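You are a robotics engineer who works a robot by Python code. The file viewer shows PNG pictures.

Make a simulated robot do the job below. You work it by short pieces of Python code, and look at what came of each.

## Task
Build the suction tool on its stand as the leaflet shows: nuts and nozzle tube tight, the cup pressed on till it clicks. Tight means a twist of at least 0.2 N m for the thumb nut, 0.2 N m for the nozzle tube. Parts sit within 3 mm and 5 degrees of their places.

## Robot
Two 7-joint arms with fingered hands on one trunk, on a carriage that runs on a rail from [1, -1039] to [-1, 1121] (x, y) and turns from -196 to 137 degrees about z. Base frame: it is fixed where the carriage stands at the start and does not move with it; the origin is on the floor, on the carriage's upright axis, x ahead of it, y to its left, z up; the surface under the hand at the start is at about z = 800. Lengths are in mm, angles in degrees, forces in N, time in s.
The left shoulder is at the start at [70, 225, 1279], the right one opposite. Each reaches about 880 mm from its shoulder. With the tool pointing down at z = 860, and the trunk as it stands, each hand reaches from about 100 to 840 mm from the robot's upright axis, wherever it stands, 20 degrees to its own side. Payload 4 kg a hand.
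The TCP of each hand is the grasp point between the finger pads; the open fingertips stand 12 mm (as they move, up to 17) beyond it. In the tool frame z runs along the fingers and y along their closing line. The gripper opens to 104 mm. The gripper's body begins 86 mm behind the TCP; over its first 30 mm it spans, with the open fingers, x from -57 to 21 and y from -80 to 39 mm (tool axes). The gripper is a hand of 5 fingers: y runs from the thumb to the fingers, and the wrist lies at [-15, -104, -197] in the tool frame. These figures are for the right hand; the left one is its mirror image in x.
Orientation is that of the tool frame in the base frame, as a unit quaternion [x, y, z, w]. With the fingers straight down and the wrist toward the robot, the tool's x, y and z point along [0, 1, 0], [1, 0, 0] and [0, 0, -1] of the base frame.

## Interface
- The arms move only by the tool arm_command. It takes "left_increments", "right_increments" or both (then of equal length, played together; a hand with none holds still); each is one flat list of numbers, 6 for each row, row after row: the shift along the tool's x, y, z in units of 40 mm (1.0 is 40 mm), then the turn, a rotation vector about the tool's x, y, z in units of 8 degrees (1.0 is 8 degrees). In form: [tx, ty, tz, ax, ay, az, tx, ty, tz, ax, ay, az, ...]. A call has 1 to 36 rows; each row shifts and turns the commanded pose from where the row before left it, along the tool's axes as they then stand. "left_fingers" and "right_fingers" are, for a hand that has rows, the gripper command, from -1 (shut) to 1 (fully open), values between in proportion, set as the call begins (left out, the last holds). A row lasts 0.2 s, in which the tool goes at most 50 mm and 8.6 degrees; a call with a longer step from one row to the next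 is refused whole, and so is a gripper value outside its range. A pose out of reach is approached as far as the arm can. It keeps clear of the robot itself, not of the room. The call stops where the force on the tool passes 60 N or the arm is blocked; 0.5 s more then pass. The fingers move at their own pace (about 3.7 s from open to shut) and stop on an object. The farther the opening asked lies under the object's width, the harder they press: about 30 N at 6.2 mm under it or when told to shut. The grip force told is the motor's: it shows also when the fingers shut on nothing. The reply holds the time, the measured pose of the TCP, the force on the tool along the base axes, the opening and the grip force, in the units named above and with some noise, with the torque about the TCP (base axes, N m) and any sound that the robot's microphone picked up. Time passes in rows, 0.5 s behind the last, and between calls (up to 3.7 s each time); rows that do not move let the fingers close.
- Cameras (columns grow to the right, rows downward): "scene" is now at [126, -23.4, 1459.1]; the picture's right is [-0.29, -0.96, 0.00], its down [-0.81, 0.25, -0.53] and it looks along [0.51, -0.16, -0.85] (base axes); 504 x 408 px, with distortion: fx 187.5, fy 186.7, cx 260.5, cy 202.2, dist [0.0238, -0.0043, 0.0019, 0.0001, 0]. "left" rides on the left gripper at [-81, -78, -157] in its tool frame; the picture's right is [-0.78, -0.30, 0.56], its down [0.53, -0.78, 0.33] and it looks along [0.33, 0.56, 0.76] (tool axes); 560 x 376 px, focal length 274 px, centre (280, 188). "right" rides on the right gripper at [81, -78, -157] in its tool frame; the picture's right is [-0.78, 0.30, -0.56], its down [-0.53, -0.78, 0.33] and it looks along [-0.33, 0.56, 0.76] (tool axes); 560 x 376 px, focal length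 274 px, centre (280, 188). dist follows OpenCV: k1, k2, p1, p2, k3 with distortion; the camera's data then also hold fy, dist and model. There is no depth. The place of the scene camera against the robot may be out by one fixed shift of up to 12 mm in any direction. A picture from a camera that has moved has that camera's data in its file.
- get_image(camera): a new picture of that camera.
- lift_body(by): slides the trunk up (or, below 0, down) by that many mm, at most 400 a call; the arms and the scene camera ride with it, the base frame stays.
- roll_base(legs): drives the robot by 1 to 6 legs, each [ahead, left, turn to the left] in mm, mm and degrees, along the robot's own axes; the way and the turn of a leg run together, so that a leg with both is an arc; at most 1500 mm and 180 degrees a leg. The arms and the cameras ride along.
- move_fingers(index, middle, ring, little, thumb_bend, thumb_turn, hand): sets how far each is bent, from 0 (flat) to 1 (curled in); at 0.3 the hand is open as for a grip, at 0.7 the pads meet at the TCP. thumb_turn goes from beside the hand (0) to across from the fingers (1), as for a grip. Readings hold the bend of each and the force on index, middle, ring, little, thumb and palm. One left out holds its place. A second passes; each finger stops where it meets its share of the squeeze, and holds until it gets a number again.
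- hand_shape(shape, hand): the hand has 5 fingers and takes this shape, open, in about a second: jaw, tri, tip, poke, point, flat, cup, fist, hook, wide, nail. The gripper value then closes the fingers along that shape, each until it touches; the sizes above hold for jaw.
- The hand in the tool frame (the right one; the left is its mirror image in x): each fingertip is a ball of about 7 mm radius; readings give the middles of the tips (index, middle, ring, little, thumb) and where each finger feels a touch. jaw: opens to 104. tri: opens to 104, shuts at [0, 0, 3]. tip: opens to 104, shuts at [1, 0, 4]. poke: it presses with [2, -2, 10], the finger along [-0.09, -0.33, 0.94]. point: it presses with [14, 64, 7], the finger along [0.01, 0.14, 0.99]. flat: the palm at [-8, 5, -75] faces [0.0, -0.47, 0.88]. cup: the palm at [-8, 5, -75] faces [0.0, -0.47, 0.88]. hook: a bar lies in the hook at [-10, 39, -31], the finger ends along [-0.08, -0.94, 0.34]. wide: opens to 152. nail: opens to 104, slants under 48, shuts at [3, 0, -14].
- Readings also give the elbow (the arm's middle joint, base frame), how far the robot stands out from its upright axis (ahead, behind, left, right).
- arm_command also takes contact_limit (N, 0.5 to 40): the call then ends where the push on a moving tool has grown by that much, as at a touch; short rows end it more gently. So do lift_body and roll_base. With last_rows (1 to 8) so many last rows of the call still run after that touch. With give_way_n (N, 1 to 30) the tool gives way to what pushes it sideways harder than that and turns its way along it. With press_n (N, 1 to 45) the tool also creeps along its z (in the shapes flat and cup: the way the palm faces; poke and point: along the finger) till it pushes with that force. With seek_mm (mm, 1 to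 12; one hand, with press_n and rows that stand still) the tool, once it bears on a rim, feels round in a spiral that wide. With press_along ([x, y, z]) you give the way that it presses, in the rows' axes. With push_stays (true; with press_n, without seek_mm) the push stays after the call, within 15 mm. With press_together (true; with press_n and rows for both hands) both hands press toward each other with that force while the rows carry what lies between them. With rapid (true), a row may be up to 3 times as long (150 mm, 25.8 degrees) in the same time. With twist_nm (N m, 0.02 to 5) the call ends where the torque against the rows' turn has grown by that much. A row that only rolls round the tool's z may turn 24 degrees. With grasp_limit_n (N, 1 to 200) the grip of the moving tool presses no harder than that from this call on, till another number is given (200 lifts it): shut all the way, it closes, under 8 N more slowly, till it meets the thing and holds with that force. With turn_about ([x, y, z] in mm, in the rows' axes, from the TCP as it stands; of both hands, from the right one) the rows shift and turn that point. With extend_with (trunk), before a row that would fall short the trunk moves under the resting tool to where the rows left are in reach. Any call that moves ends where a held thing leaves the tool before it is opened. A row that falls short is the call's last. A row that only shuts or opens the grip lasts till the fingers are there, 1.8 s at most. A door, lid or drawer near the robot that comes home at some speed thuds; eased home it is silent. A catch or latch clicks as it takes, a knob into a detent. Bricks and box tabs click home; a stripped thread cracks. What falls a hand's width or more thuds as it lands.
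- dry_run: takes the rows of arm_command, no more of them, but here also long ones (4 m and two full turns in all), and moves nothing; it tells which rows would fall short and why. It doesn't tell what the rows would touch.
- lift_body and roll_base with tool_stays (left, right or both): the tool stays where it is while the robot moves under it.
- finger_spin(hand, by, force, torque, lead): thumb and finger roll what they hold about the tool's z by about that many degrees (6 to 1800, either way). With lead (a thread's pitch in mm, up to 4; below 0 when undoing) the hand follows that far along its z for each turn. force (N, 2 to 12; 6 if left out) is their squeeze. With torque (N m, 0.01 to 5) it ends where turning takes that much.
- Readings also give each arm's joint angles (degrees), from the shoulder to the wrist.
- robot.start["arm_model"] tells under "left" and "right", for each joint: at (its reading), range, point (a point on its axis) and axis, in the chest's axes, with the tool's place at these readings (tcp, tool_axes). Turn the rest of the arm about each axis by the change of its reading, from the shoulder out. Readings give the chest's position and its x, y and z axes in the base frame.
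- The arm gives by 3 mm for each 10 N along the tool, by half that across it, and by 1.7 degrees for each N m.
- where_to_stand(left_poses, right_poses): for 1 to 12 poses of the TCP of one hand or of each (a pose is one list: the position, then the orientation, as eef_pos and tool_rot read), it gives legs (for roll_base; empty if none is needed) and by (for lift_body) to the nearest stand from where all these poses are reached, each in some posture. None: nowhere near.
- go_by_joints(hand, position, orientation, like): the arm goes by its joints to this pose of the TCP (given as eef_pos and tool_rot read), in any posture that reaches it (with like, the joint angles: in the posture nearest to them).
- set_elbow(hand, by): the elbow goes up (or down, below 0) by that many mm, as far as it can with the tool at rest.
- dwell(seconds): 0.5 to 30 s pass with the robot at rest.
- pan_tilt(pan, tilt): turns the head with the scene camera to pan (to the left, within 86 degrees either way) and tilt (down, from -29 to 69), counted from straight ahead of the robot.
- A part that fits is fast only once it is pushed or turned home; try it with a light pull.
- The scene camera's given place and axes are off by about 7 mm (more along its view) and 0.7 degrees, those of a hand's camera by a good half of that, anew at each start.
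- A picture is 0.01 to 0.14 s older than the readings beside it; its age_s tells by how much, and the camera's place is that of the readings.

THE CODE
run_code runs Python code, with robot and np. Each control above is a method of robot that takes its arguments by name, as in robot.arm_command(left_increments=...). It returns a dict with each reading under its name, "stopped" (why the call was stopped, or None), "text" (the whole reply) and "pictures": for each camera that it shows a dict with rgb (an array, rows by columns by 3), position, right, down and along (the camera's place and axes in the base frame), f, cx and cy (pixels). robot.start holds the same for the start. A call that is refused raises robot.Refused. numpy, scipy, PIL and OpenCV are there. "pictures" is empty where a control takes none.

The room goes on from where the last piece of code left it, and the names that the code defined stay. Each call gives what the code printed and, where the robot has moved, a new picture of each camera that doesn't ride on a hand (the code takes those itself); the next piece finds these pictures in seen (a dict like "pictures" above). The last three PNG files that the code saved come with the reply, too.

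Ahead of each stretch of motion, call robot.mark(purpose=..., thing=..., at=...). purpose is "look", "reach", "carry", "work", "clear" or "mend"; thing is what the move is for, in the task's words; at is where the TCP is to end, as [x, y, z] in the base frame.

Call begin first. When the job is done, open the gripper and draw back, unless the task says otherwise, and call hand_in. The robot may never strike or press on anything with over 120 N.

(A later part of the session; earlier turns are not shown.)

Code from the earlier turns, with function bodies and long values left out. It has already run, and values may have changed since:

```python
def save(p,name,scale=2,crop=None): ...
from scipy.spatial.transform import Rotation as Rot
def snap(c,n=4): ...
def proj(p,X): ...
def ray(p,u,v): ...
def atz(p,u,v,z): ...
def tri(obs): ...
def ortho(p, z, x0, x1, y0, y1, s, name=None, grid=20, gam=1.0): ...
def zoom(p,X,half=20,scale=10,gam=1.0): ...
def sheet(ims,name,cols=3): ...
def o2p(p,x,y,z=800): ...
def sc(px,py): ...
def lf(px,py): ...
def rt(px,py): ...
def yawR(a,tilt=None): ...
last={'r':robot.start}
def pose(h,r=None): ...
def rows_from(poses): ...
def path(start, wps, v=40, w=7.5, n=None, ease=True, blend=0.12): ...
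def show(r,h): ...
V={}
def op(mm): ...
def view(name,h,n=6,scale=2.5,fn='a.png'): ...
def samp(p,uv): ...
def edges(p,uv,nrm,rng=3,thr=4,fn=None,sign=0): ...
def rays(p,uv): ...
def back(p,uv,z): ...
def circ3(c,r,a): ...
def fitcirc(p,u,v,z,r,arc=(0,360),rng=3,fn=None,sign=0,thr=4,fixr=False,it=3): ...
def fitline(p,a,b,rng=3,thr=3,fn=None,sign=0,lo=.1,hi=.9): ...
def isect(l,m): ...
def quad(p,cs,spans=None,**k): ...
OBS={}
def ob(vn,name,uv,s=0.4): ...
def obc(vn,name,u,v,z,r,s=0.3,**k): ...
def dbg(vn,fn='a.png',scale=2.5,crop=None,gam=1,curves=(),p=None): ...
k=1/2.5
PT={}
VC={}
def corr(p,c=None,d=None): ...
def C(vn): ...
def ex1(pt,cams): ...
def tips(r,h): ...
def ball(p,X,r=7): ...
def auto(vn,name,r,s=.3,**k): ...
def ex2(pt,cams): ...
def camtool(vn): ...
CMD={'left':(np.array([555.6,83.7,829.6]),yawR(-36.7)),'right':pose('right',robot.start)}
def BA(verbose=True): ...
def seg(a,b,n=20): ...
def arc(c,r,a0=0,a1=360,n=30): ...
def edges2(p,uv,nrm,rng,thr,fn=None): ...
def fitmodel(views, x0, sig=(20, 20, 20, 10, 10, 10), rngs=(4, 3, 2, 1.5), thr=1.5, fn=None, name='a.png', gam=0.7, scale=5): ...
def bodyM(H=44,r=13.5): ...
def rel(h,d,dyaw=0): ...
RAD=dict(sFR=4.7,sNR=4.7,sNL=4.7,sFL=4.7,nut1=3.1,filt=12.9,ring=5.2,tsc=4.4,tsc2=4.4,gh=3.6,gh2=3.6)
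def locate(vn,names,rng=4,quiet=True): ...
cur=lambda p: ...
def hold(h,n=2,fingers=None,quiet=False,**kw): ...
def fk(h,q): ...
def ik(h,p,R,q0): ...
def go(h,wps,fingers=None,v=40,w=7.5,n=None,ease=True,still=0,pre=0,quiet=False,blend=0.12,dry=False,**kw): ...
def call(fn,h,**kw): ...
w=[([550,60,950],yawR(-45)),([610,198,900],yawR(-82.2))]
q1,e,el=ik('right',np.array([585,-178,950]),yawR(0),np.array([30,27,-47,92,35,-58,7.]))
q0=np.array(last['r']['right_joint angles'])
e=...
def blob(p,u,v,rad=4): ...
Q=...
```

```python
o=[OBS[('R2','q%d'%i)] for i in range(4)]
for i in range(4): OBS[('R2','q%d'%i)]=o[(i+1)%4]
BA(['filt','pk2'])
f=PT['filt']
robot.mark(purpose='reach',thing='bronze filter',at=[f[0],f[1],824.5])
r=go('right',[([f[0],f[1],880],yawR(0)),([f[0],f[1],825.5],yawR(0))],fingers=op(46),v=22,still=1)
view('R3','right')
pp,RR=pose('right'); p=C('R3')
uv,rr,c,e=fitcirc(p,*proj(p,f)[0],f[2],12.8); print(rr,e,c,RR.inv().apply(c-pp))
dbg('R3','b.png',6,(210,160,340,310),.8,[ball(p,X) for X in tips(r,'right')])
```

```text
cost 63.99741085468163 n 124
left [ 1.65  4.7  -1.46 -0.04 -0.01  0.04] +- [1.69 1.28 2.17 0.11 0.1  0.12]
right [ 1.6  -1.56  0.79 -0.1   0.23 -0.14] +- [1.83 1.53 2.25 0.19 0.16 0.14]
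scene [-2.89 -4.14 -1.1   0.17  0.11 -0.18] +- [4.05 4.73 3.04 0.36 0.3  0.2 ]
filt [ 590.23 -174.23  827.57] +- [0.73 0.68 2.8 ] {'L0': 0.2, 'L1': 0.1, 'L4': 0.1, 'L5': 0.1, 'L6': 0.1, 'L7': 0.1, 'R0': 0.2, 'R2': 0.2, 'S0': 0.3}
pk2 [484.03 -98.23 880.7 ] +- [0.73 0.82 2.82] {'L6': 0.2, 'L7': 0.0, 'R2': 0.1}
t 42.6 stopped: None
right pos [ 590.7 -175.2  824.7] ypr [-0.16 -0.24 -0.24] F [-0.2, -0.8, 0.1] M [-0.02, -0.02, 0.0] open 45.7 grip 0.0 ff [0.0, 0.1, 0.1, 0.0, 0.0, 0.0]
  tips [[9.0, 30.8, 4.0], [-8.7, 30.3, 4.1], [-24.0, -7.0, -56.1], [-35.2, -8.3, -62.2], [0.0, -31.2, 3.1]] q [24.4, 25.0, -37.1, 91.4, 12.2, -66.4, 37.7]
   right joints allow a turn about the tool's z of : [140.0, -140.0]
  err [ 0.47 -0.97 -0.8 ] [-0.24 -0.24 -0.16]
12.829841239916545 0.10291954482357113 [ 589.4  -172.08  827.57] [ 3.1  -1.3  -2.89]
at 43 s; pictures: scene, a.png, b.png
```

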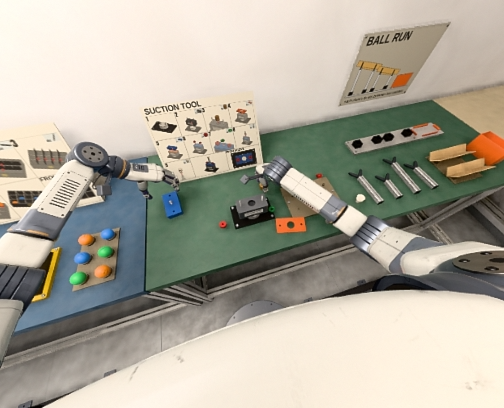

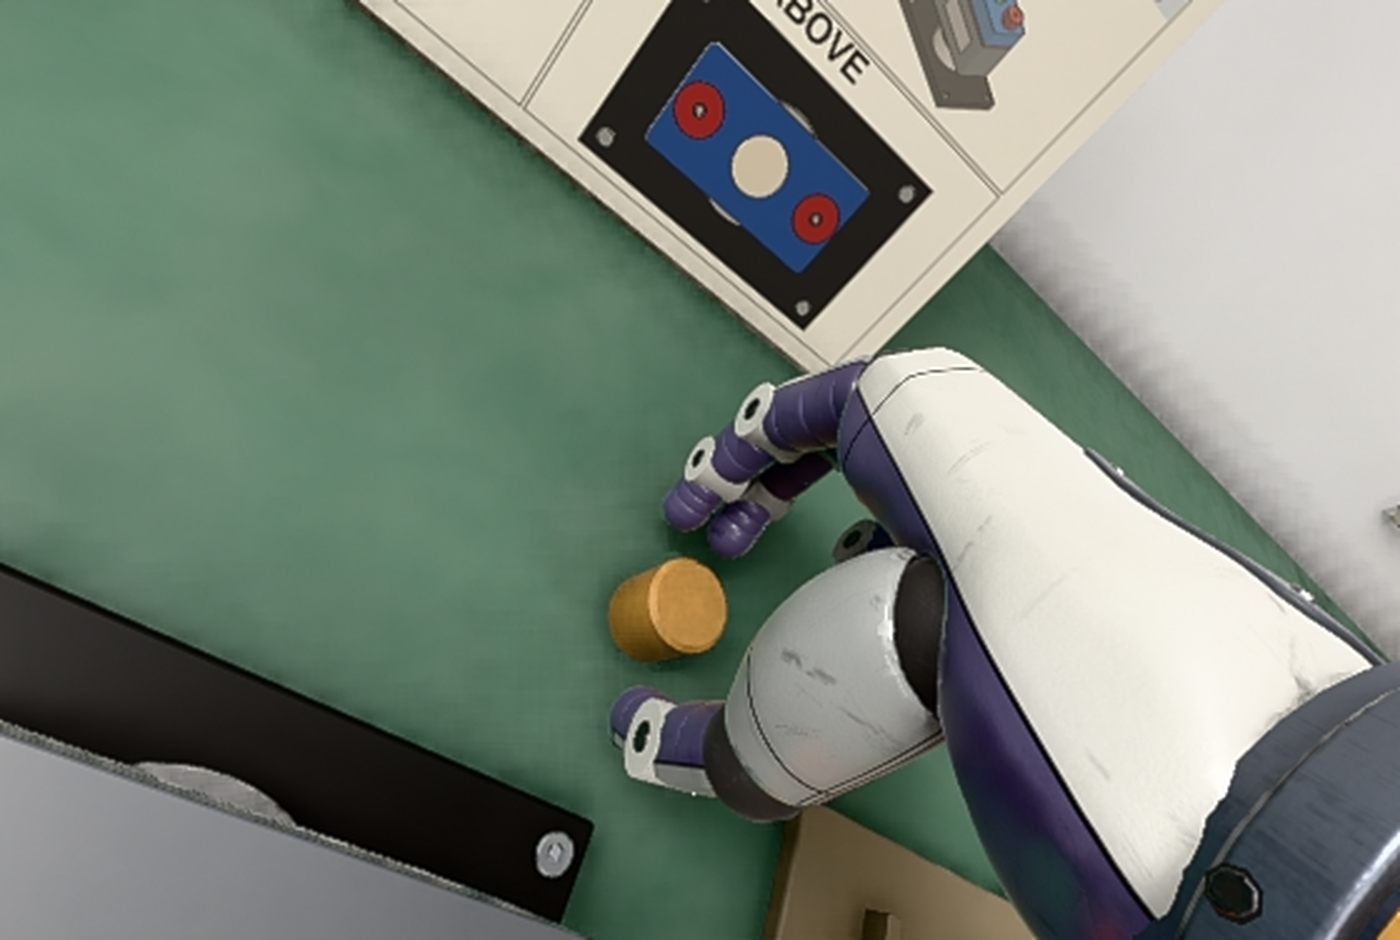

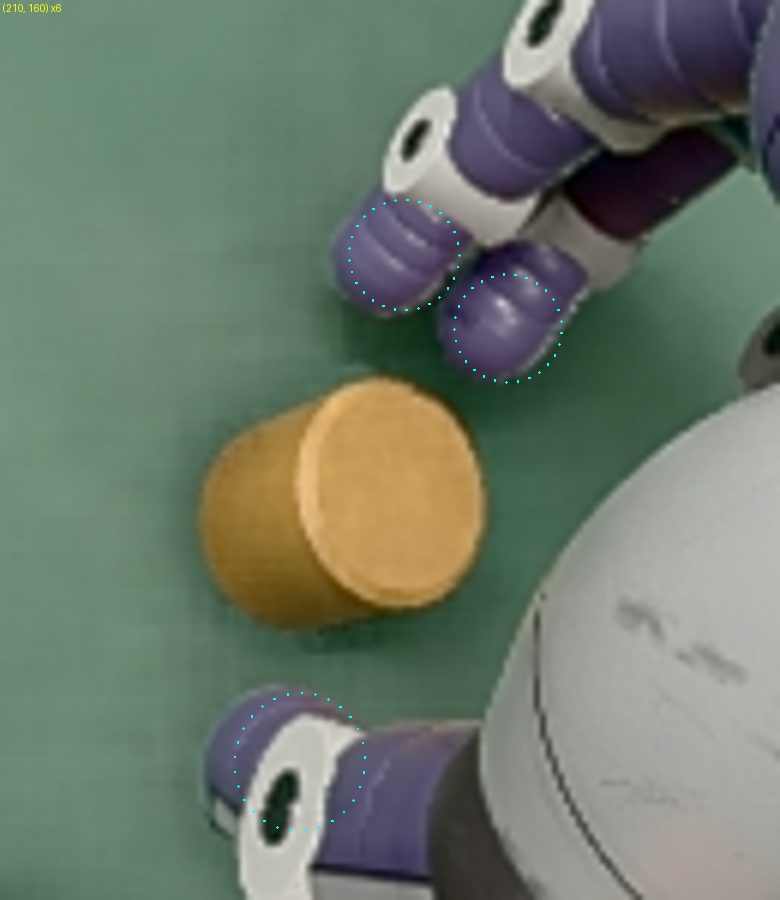

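```python
r=hold('right',2,fingers=-1,grasp_limit_n=9)
view('R4','right',fn=None)
if r['right_opening']>12:
    pk=PT['pk2']
    robot.mark(purpose='carry',thing='bronze filter',at=[pk[0],pk[1],908])
    r=go('right',[([588,-172,900],yawR(0)),([530,-110,945],yawR(0)),([pk[0],pk[1],940],yawR(0)),([pk[0],pk[1],910],yawR(0))],v=30,still=2)
    view('R5','right')
dbg('R4','b.png',6,(210,160,340,310),.8)
```

```text
t 44.7 stopped: None
right pos [ 590.9 -175.6  824.7] ypr [-0.16 -0.24 -0.24] F [-0.3, -0.5, -0.6] M [0.02, 0.01, 0.05] open 18.0 grip 9.0 ff [4.1, 5.0, 0.1, 0.1, 8.4, 0.0]
  tips [[9.3, 15.6, 3.4], [-8.3, 15.8, 3.4], [-23.7, -7.1, -61.6], [-36.5, -8.4, -66.2], [-0.3, -18.8, 3.2]] q [24.4, 25.1, -37.1, 91.4, 12.1, -66.4, 37.7]
   left_mean force : [-0.2, 0.04, 0.16]
   right_mean force : [0.0, 0.03, 0.23]
   right_touch : [[7.1, 9.3, 3.8], [-5.4, 11.3, 3.4], None, None, [1.3, -13.2, 3.1]]
   right joints allow a turn about the tool's z of : [140.0, -140.0]
t 46.3 stopped: stopped in row 6 (right hand): the held thing left the tool; the commanded pose is now the measured one
right pos [ 556.7 -138.8  923.5] ypr [-0.32 -0.24 -0.4 ] F [0.8, 0.7, -0.9] M [0.01, 0.01, 0.03] open 4.4 grip 0.0 ff [0.1, 0.0, 0.0, 0.0, 0.1, 0.0]
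  tips [[9.4, 7.5, 4.1], [-8.1, 7.2, 4.8], [-24.9, -7.6, -54.7], [-36.5, -8.4, -62.6], [-0.3, -10.5, 4.0]] q [27.8, 25.0, -37.3, 108.3, 13.2, -85.5, 41.1]
   right joints allow a turn about the tool's z of : [70.0, -210.0]
   stopped in row 6 (right hand) : the held thing left the tool; the commanded pose is now the measured one
  err [ 72.67 -40.57  13.5 ] [-0.41 -0.24 -0.32]
at 46 s; pictures: scene, a.png, b.png
```

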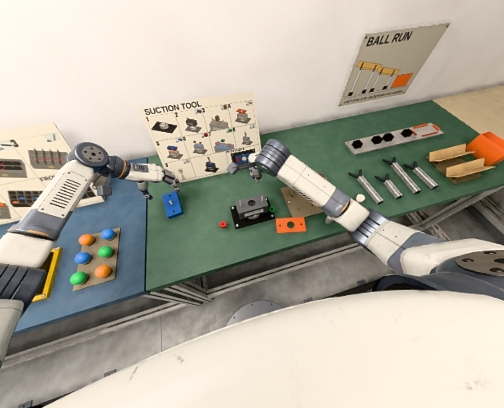

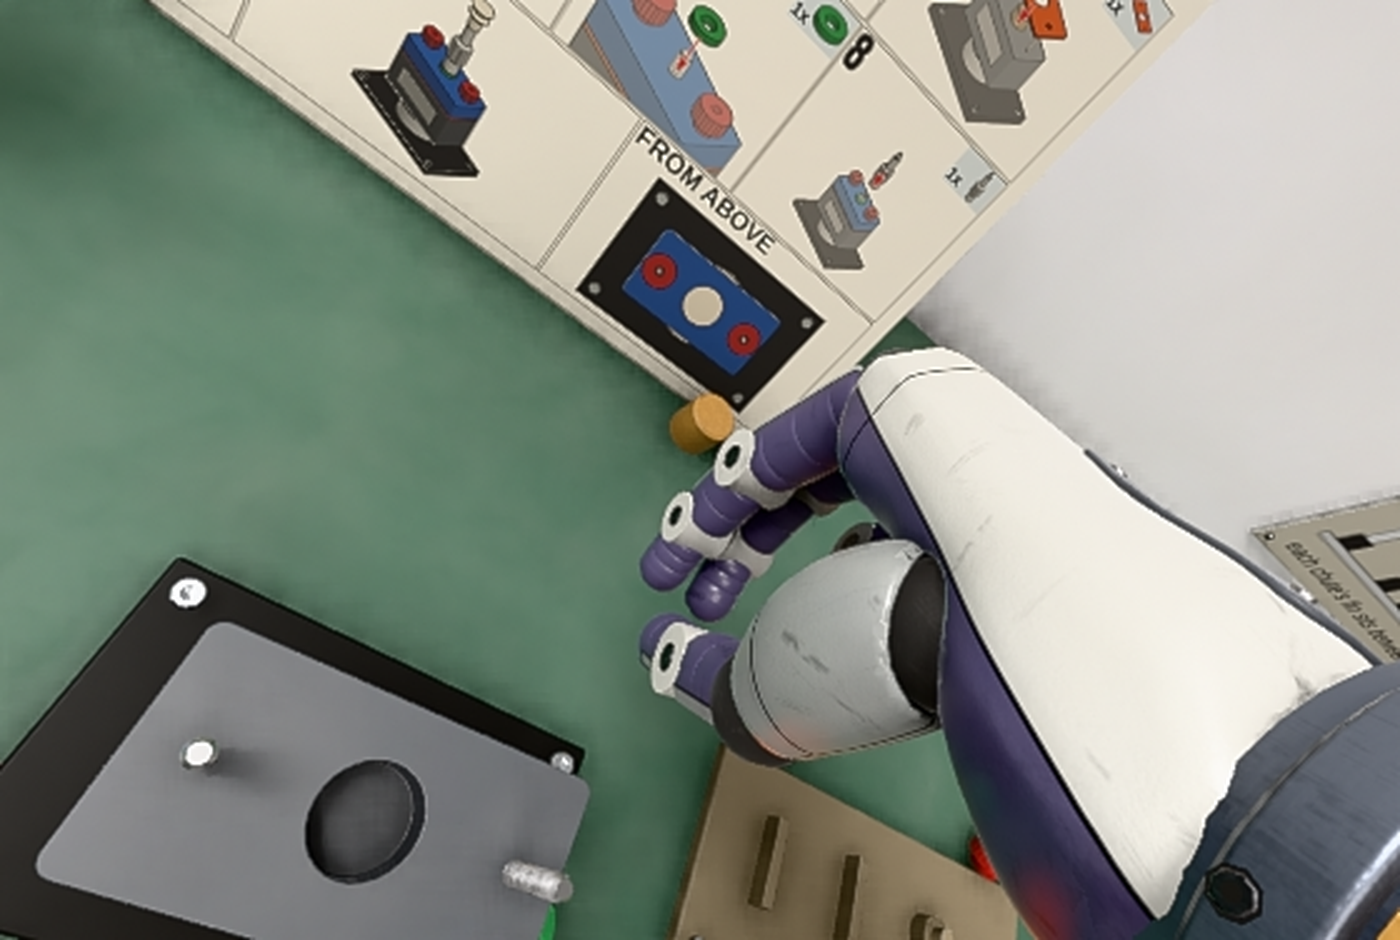

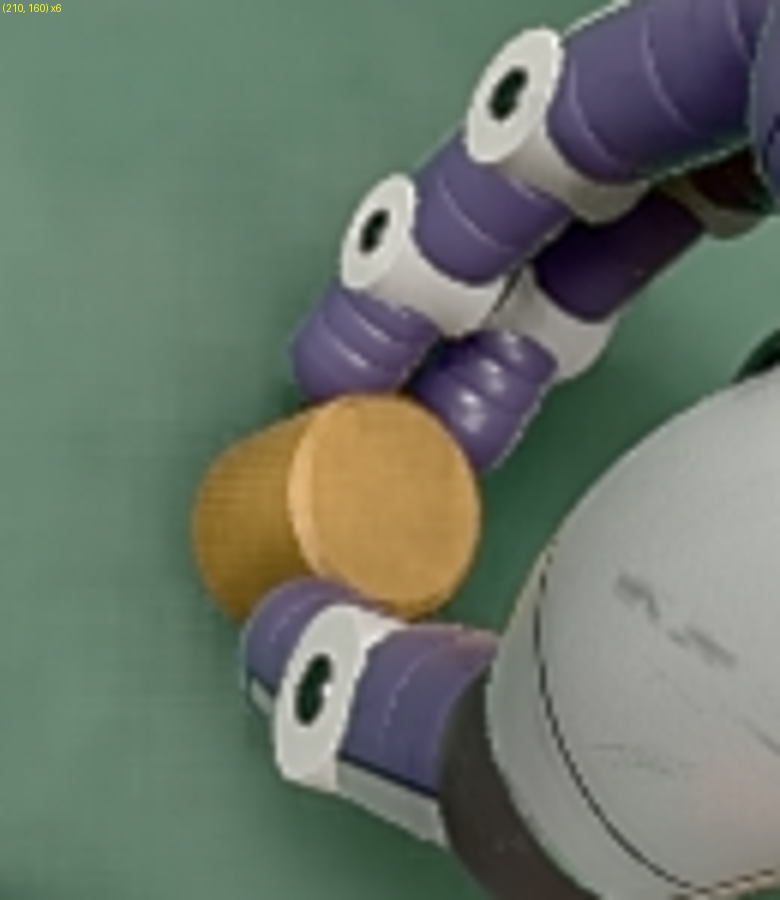

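```python
print(last['r']['text'])
view('R6','right');view('S2','scene',fn='b.png');view('L9','left',fn='c.png')
```

```text
time_s: 46.3
left_eef_pos: [609.0, 196.9, 897.8]
left_tool_rot: [0.998, 0.068, 0.001, 0.0]
left_ft_force: [-0.2, -0.3, -0.9]
left_wrist_torque: [0.0, 0.0, 0.02]
left_opening: 80.0
left_grip_force: 0.1
left_shape: jaw
left_bend: [0.4, 0.4, 0.4, 0.4, 0.39, 0.99]
left_finger forces: [0.0, 0.0, 0.0, 0.0, 0.0, 0.0]
left_fingertips: [[-6.5, 45.6, 4.2], [11.2, 46.6, 3.7], [27.3, 45.8, 0.7], [43.6, 47.6, -14.3], [0.2, -46.7, 3.0]]
left_joint angles: [49.5, 32.4, -46.2, 65.9, 85.7, -75.1, -66.6]
left_elbow: [303.0, 395.0, 1098.3]
right_eef_pos: [556.7, -138.8, 923.5]
right_tool_rot: [0.709, 0.705, -0.001, 0.004]
right_ft_force: [0.8, 0.7, -0.9]
right_wrist_torque: [0.01, 0.01, 0.03]
right_opening: 4.4
right_grip_force: 0.0
right_shape: tri
right_bend: [0.69, 0.69, 0.95, 0.97, 0.67, 1.0]
right_finger forces: [0.1, 0.0, 0.0, 0.0, 0.1, 0.0]
right_fingertips: [[9.4, 7.5, 4.1], [-8.1, 7.2, 4.8], [-24.9, -7.6, -54.7], [-36.5, -8.4, -62.6], [-0.3, -10.5, 4.0]]
right_joint angles: [27.8, 25.0, -37.3, 108.3, 13.2, -85.5, 41.1]
right_elbow: [229.6, -359.9, 1008.6]
right joints allow a turn about the tool's z of: [70.0, -210.0]
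trunk travel left (down, up): [-775.0, 165.0]
robot x, y, heading: [-0.5, 1.9, 0.0]
stands out: [674.0, 228.0, 1341.0, 1259.0]
chest position: [-0.2, 0.1, 1280.5]
chest axes: [[1.0, 0.0, 0.0002], [0.0, 1.0, -0.0004], [-0.0002, 0.0004, 1.0]]
head pan, tilt: [-17.2, 58.0]
stopped in row 6 (right hand): the held thing left the tool; the commanded pose is now the measured one
at 46 s; pictures: a.png, b.png, c.png
```

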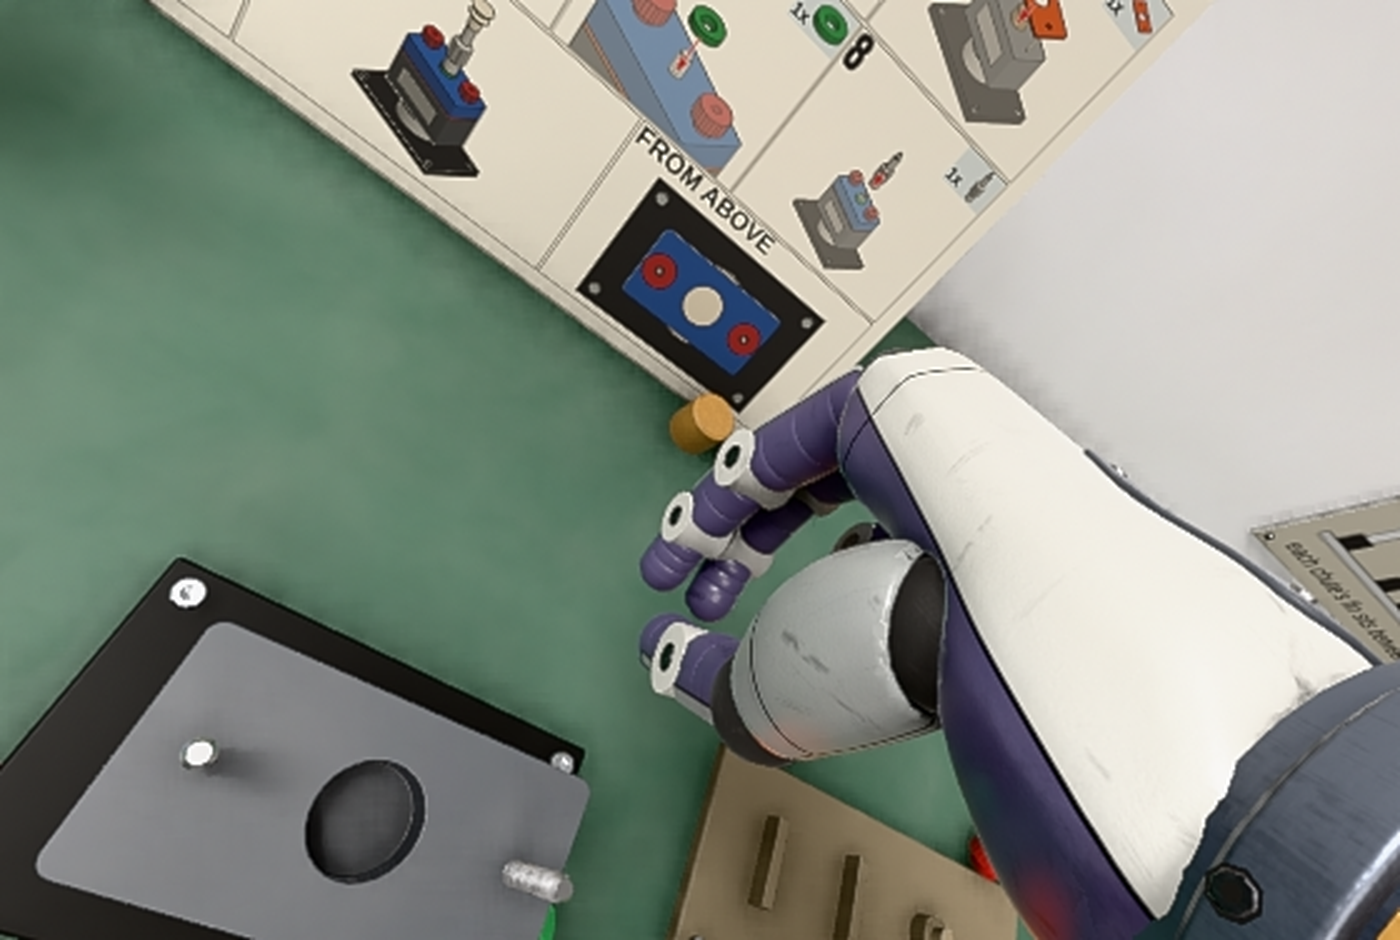

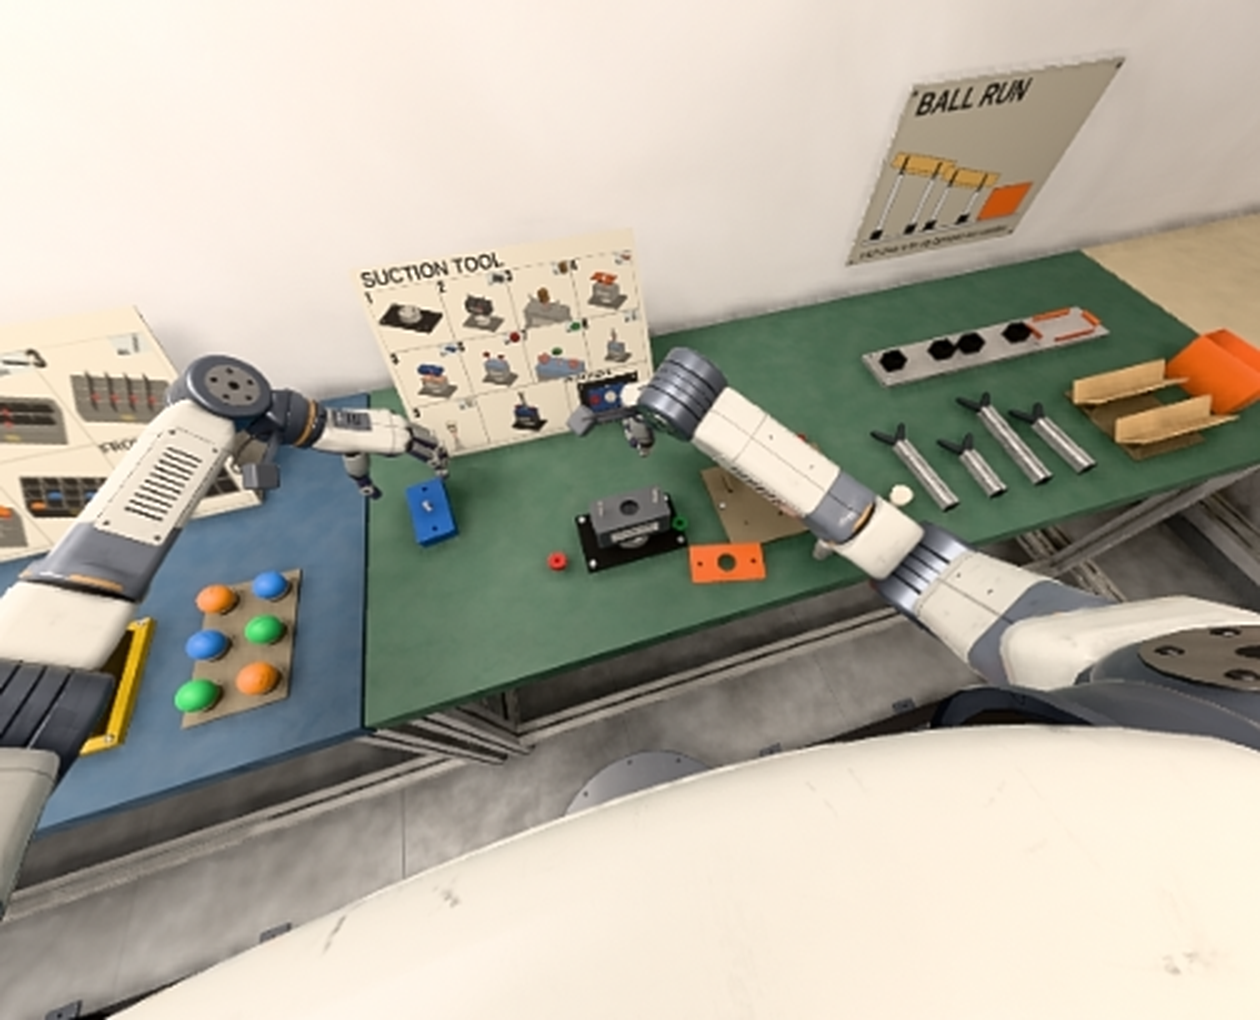

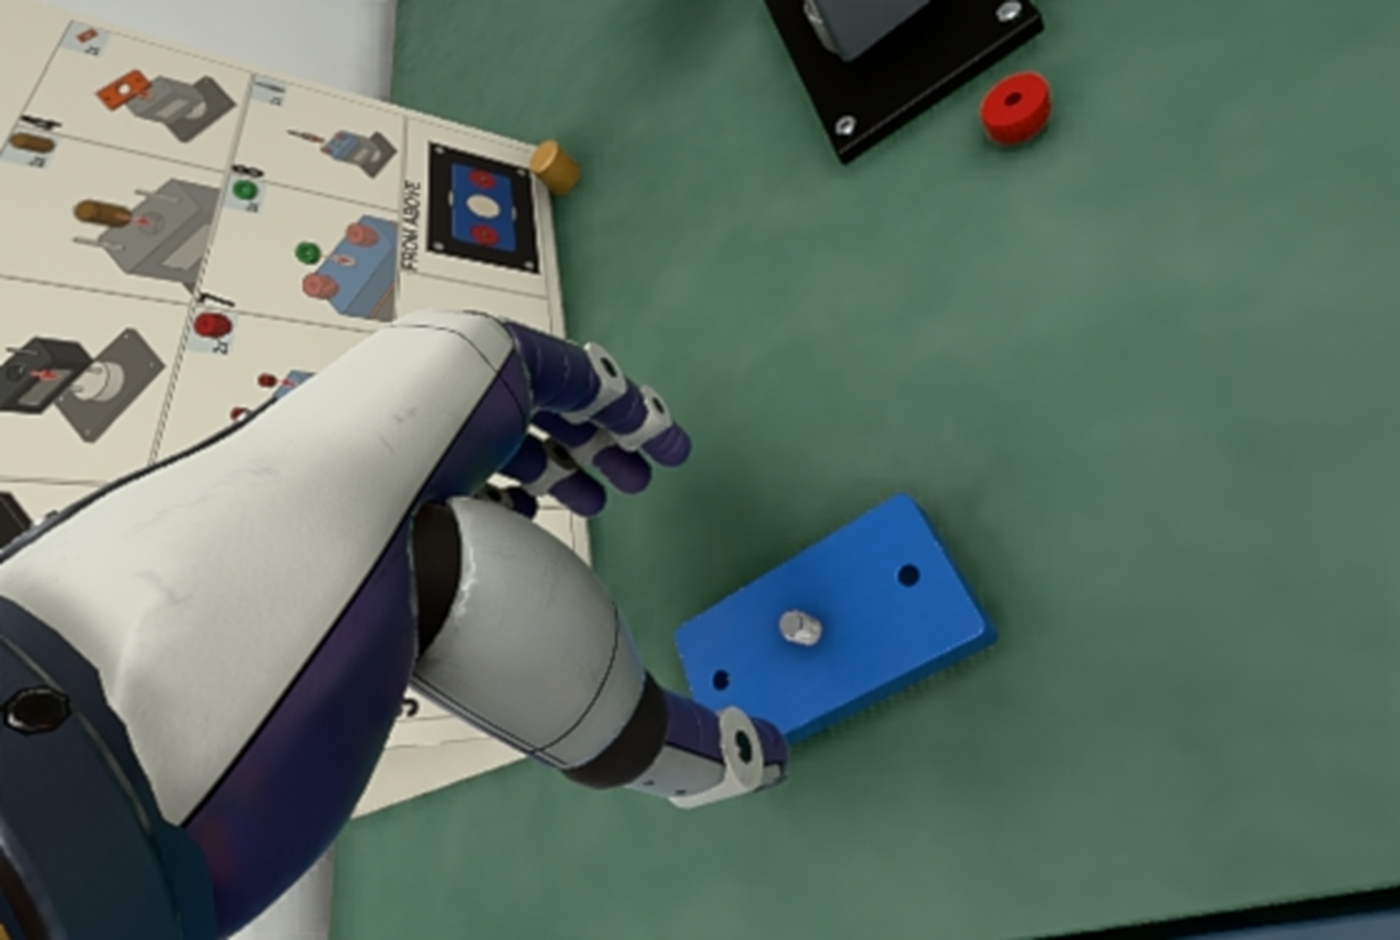

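```python
def addq(vn,skip=()):
    p=C(vn); cs=proj(p,[PT['q%d'%i] for i in range(4)])
    cs=quad(V[vn],cs,rng=3.5); cs=quad(V[vn],cs,rng=1.5)
    for i,c in enumerate(cs):
        if i not in skip and 0<c[0]<560 and 0<c[1]<376: ob(vn,'q%d'%i,c,.3)
addq('R6');addq('R3');addq('L9')
auto('R3','sFR',4.7,rng=4);auto('R3','filt',12.8,rng=4);auto('R6','sFL',4.7,rng=4);auto('R6','pk2',13.5,rng=5);auto('L9','bh',3.4);auto('L9','nut1',3.1);auto('L9','sNL',4.7)
BA(['q0','q1','q2','q3','lfR','pk2','filt'])
for v in ['R0','R2','R3','R6']:
    pp,RR=pose('right',V[v]['r']); print(v,RR.inv().apply(C(v)['position']-pp),VC[v])
X,e=tri([(C('R6'),713*k,417*k),(C('L9'),544*k,157*k)]);print(X,e)
xf=fitmodel([(C('R6'),[arc([0,0,-1],12.9),arc([0,0,-23],12.9,90,240)]),(C('L9'),[arc([0,0,-1],12.9),arc([0,0,-23],12.9,30,190)])],[*X,0,0,0],sig=(20,20,20,.1,10,10),scale=8,rngs=(3,2,1.5))
```

```text
R3 sFR [221.89 341.66] d [-3.36 -0.5 ] r 4.55 [ 523.68 -165.78  816.42] e 0.08
R3 filt [275.48 241.86] d [-2.79 -0.38] r 12.83 [ 589.39 -172.08  827.57] e 0.10
R6 sFL [ 75.38 237.05] d [-0.89  0.67] r 4.44 [523.36 -27.66 816.43] e 0.04
R6 pk2 [147.09 327.86] d [-0.86  1.93] r 13.60 [482.94 -98.31 880.7 ] e 0.06
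L9 bh [363.48 230.21] d [-0.97  0.32] r 3.66 [571.   192.81 822.61] e 0.02
L9 nut1 [405.18  39.64] d [-0.98  0.39] r 3.02 [463.84  22.26 819.02] e 0.02
L9 sNL [403.55   4.16] d [-0.93  0.39] r 5.23 [444.97 -27.99 816.44] e 0.20
cost 79.52304401950214 n 142
left [ 2.1   4.5  -1.17 -0.06 -0.03  0.06] +- [1.63 1.19 2.13 0.09 0.09 0.11]
right [ 2.75 -1.48  1.47 -0.08  0.12 -0.18] +- [1.66 1.23 2.15 0.14 0.11 0.12]
scene [-2.8  -4.11 -0.92  0.16  0.11 -0.18] +- [4.02 4.72 3.01 0.36 0.3  0.19]
filt [ 590.42 -174.46  827.02] +- [0.66 0.59 2.75] {'L0': 0.2, 'L1': 0.2, 'L4': 0.1, 'L5': 0.1, 'L6': 0.1, 'L7': 0.1, 'R0': 0.2, 'R2': 0.1, 'R3': 0.2, 'S0': 0.3}
lfR [ 719.72 -219.52  806.41] +- [1.17 0.78 2.97] {'L0': 0.1, 'L1': 0.3, 'L4': 0.4, 'R0': 0.0, 'R2': 0.9, 'S0': 0.1}
pk2 [484.01 -98.68 880.59] +- [0.64 0.71 2.75] {'L6': 0.3, 'L7': 0.1, 'R2': 0.2, 'R6': 0.1}
q0 [759.35 -79.68 876.18] +- [0.58 0.48 2.77] {'L0': 0.0, 'L1': 0.2, 'L4': 0.0, 'L5': 0.1, 'L6': 0.2, 'L7': 0.2, 'L8': 0.0, 'L9': 0.1, 'R2': 0.3, 'R6': 0.2}
q1 [ 759.12 -189.29  875.87] +- [0.75 0.57 2.79] {'L0': 0.1, 'L1': 0.4, 'L7': 0.3, 'L8': 0.4, 'L9': 0.2, 'R2': 0.0, 'R3': 0.2, 'R6': 0.2}
q2 [ 725.2  -188.88  816.85] +- [0.71 0.54 2.79] {'L0': 0.3, 'L1': 0.2, 'L4': 0.2, 'L5': 0.1, 'L6': 0.0, 'L7': 0.1, 'L8': 0.4, 'L9': 0.1, 'R0': 0.4, 'R2': 0.2, 'R3': 0.4, 'R6': 0.2}
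q3 [725.25 -79.41 817.28] +- [0.57 0.48 2.78] {'L0': 0.1, 'L1': 0.2, 'L4': 0.1, 'L5': 0.1, 'L6': 0.2, 'L7': 0.2, 'L8': 0.1, 'L9': 0.1, 'R0': 0.3, 'R2': 0.2, 'R3': 0.2, 'R6': 0.1}
R0 [  80.42  -75.6  -159.38] [ 0.02  0.16 -0.02  0.02  0.01 -0.  ]
R2 [  80.69  -74.7  -161.32] [-0.32  0.13 -0.06 -0.01  0.01 -0.03]
R3 [  82.07  -75.14 -160.58] [-0.16 -0.69  0.7  -0.04 -0.02 -0.  ]
R6 [  79.05  -75.88 -160.82] [ 0.52  0.36 -0.59  0.02  0.    0.04]
[ 703.1  -170.7   826.37] [array([-0.,  0.]), array([-0., -0.])]
fit [ 703.74 -171.06  826.9    -0.     -0.87    0.45] +- [0.18 0.2  0.19 0.1  0.51 0.52] med 0.16 120
at 46 s; pictures: a.png
```

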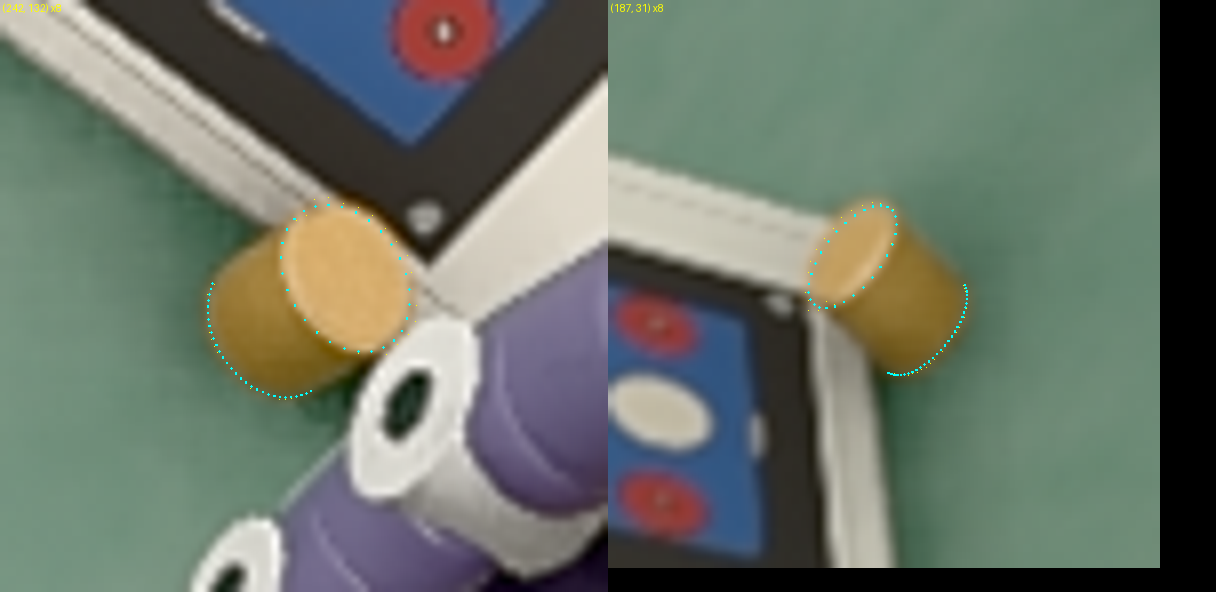

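```python
def tiltR(yaw,ty=0,tx=0): return yawR(yaw)*Rot.from_euler('y',ty,degrees=True)*Rot.from_euler('x',tx,degrees=True)
Rg=tiltR(90,-22); print(Rg.apply([0,0,1]))
g=np.array([1,0,4.]); ft=np.array([703.6,-171,818.])
tg=ft-Rg.apply(g)
w=[([640,-165,925],tiltR(55,-15)),(tg+[-12,0,50],Rg)]
go('right',w+[(tg,Rg)],dry=True)
robot.mark(purpose='mend',thing='bronze filter',at=list(tg))
r=call('hand_shape','right',shape='tip')
r=go('right',w,fingers=op(42),still=1)
view('R7','right');view('L10','left',fn='b.png')
```

```text
[ 0.37 -0.   -0.93]
16 every row is in reach
right fingertips at the last pose, as now bent (base frame): [[696.0, -163.0, 815.0], [712.0, -163.0, 822.0], [705.0, -178.0, 883.0], [713.0, -179.0, 893.0], [704.0, -182.0, 820.0]]
t 47.2 stopped: None
right pos [ 556.9 -139.   923.2] ypr [-0.16 -0.16 -0.32] F [0.2, 0.0, -0.3] M [-0.01, 0.01, 0.01] open 94.1 grip 0.1 ff [0.0, 0.0, 0.0, 0.0, 0.0, 0.0]
  tips [[1.6, 54.5, 4.0], [-9.4, -4.4, -44.0], [-24.9, -7.6, -54.7], [-36.5, -8.4, -62.6], [0.0, -58.3, 2.3]] q [27.9, 25.0, -37.3, 108.3, 13.4, -85.5, 41.1]
t 50.6 stopped: None
right pos [ 690.4 -171.5  871.5] ypr [ 90.04  -0.22 -21.9 ] F [-0.7, -0.3, 0.9] M [0.02, 0.0, -0.02] open 41.4 grip 0.1 ff [0.0, 0.0, 0.0, 0.1, 0.0, 0.0]
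  tips [[-0.1, 27.5, 4.6], [-8.9, -3.3, -47.3], [-25.7, -7.4, -56.4], [-36.5, -8.4, -62.6], [0.3, -29.5, 2.9]] q [50.2, 24.7, -45.2, 54.6, 82.1, -60.4, -91.2]
   right joints allow a turn about the tool's z of : [120.0, -50.0]
  err [-0.63 -0.5  -0.58] [0.22 0.1  0.04]
at 51 s; pictures: scene, a.png, b.png
```

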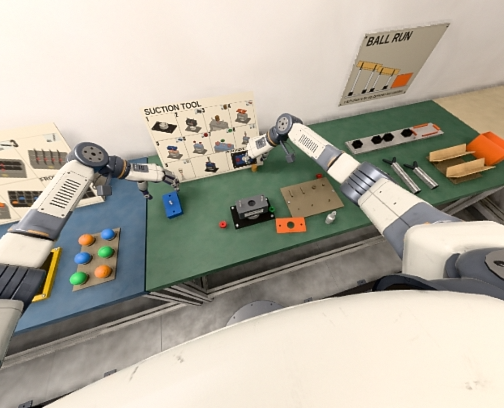

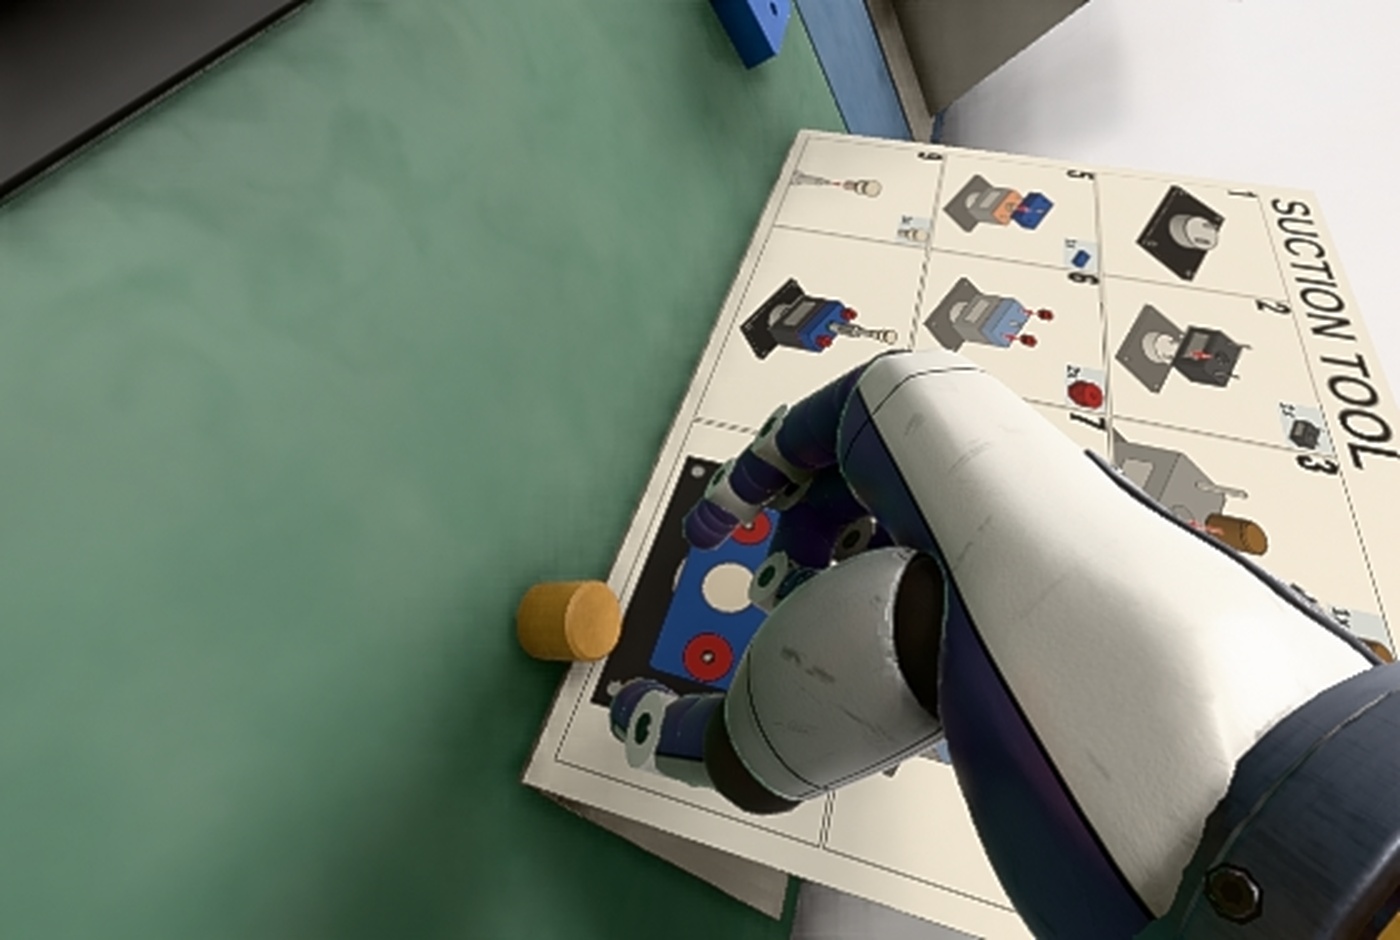

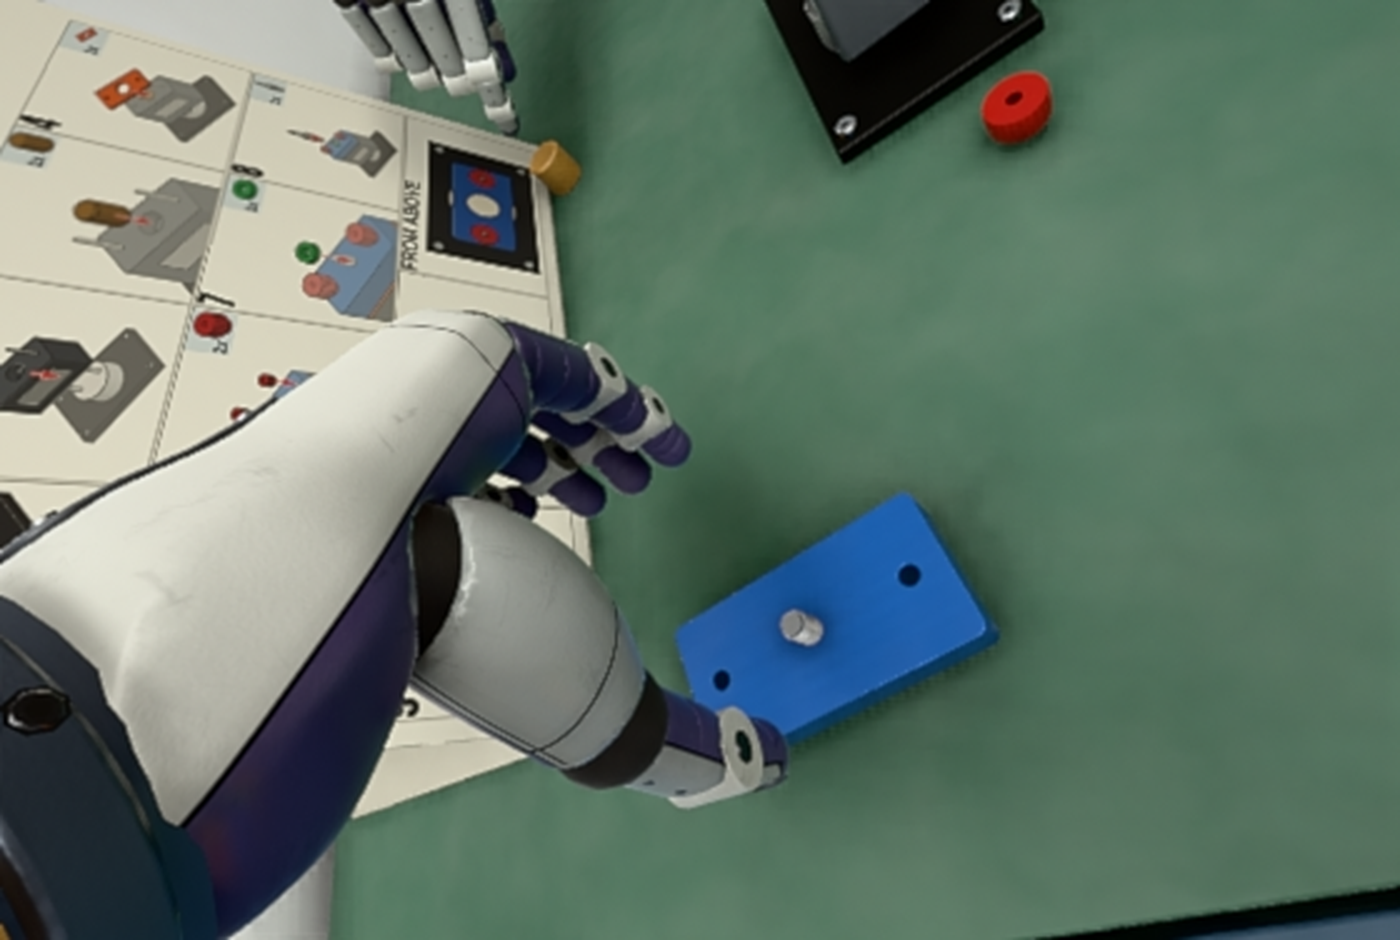

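```python
PT['filt2']=xf[:3]-[0,0,.5]; RAD['filt2']=12.8
auto('R7','filt2',12.8,rng=4);auto('R6','filt2',12.8,arc=(-60,240))
ob('R7','lfR',(523*k,781*k),.7);ob('R7','q3',(688*k,455*k),.6);ob('R7','q2',(591*k,703*k),.6);ob('R7','bh',(774*k,9*k),.6)
BA(['filt2'])
g=np.array([0.3,-.7,3.7]); ft=np.r_[PT['filt2'][:2],PT['filt2'][2]-9]
tg=ft-Rg.apply(g); print(tg)
r=go('right',[(tg+[.4,.3,20],Rg),(tg+[.4,.3,.3],Rg)],v=12,still=1,contact_limit=4)
view('R8','right');view('L11','left',fn=None)
pp,RR=pose('right'); p=C('R8')
uv,rr,c,e=fitcirc(p,*proj(p,PT['filt2'])[0],PT['filt2'][2],12.8); print(rr,e,c,tips(r,'right')[[0,4]])
addq('L11',skip=(1,2));locate('L11',['bh','nut1'])
sheet([dbg('R8',None,6,(210,160,340,310),.8,[ball(p,X) for X in tips(r,'right')]),dbg('L11',None,8,(160,10,250,110),.8,[ball(C('L11'),X) for X in tips(r,'right')[[0,4]]])],'b.png')
```

```text
R7 filt2 [237.86 248.54] d [1.27 0.37] r 13.09 [ 705.19 -170.61  826.4 ] e 0.12
R6 filt2 [285.94 166.65] d [0.39 0.06] r 13.64 [ 704.06 -171.61  826.4 ] e 0.24
cost 141.589993122057 n 148
left [ 1.2   3.86 -2.15 -0.07 -0.03  0.03] +- [1.19 0.95 1.76 0.09 0.09 0.1 ]
right [ 3.55 -2.21  0.46 -0.05  0.14 -0.2 ] +- [1.43 0.92 1.69 0.14 0.11 0.11]
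scene [-2.66 -4.6  -1.83  0.21  0.1  -0.2 ] +- [4.01 4.69 2.77 0.36 0.3  0.19]
filt2 [ 702.88 -170.86  829.51] +- [0.76 0.52 2.12] {'R6': 0.1, 'R7': 0.0}
[ 701.77 -170.16  824.06]
t 53.1 stopped: None
right pos [ 701.8 -170.7  826.1] ypr [ 89.93  -0.25 -21.9 ] F [0.4, 0.8, -0.1] M [0.01, 0.01, 0.0] open 41.4 grip 0.0 ff [0.0, 0.0, 0.0, 0.1, 0.0, 0.1]
  tips [[-0.1, 27.5, 4.6], [-8.9, -3.3, -47.3], [-25.7, -7.4, -56.4], [-36.5, -8.4, -62.6], [0.3, -29.5, 2.9]] q [51.0, 18.6, -43.9, 40.5, 83.5, -57.8, -101.6]
   right joints allow a turn about the tool's z of : [100.0, -20.0]
  err [-0.37 -0.84  1.74] [ 0.25  0.1  -0.07]
12.87696459250182 0.18857054571581333 [ 702.81 -172.22  829.51] [[ 703.64 -143.18  821.99]
 [ 702.57 -200.19  823.17]]
L11 corr [-0.42  0.04 -0.13  0.01  0.02 -0.01] {'bh': 0.02, 'nut1': 0.01}
at 53 s; pictures: scene, a.png, b.png
```

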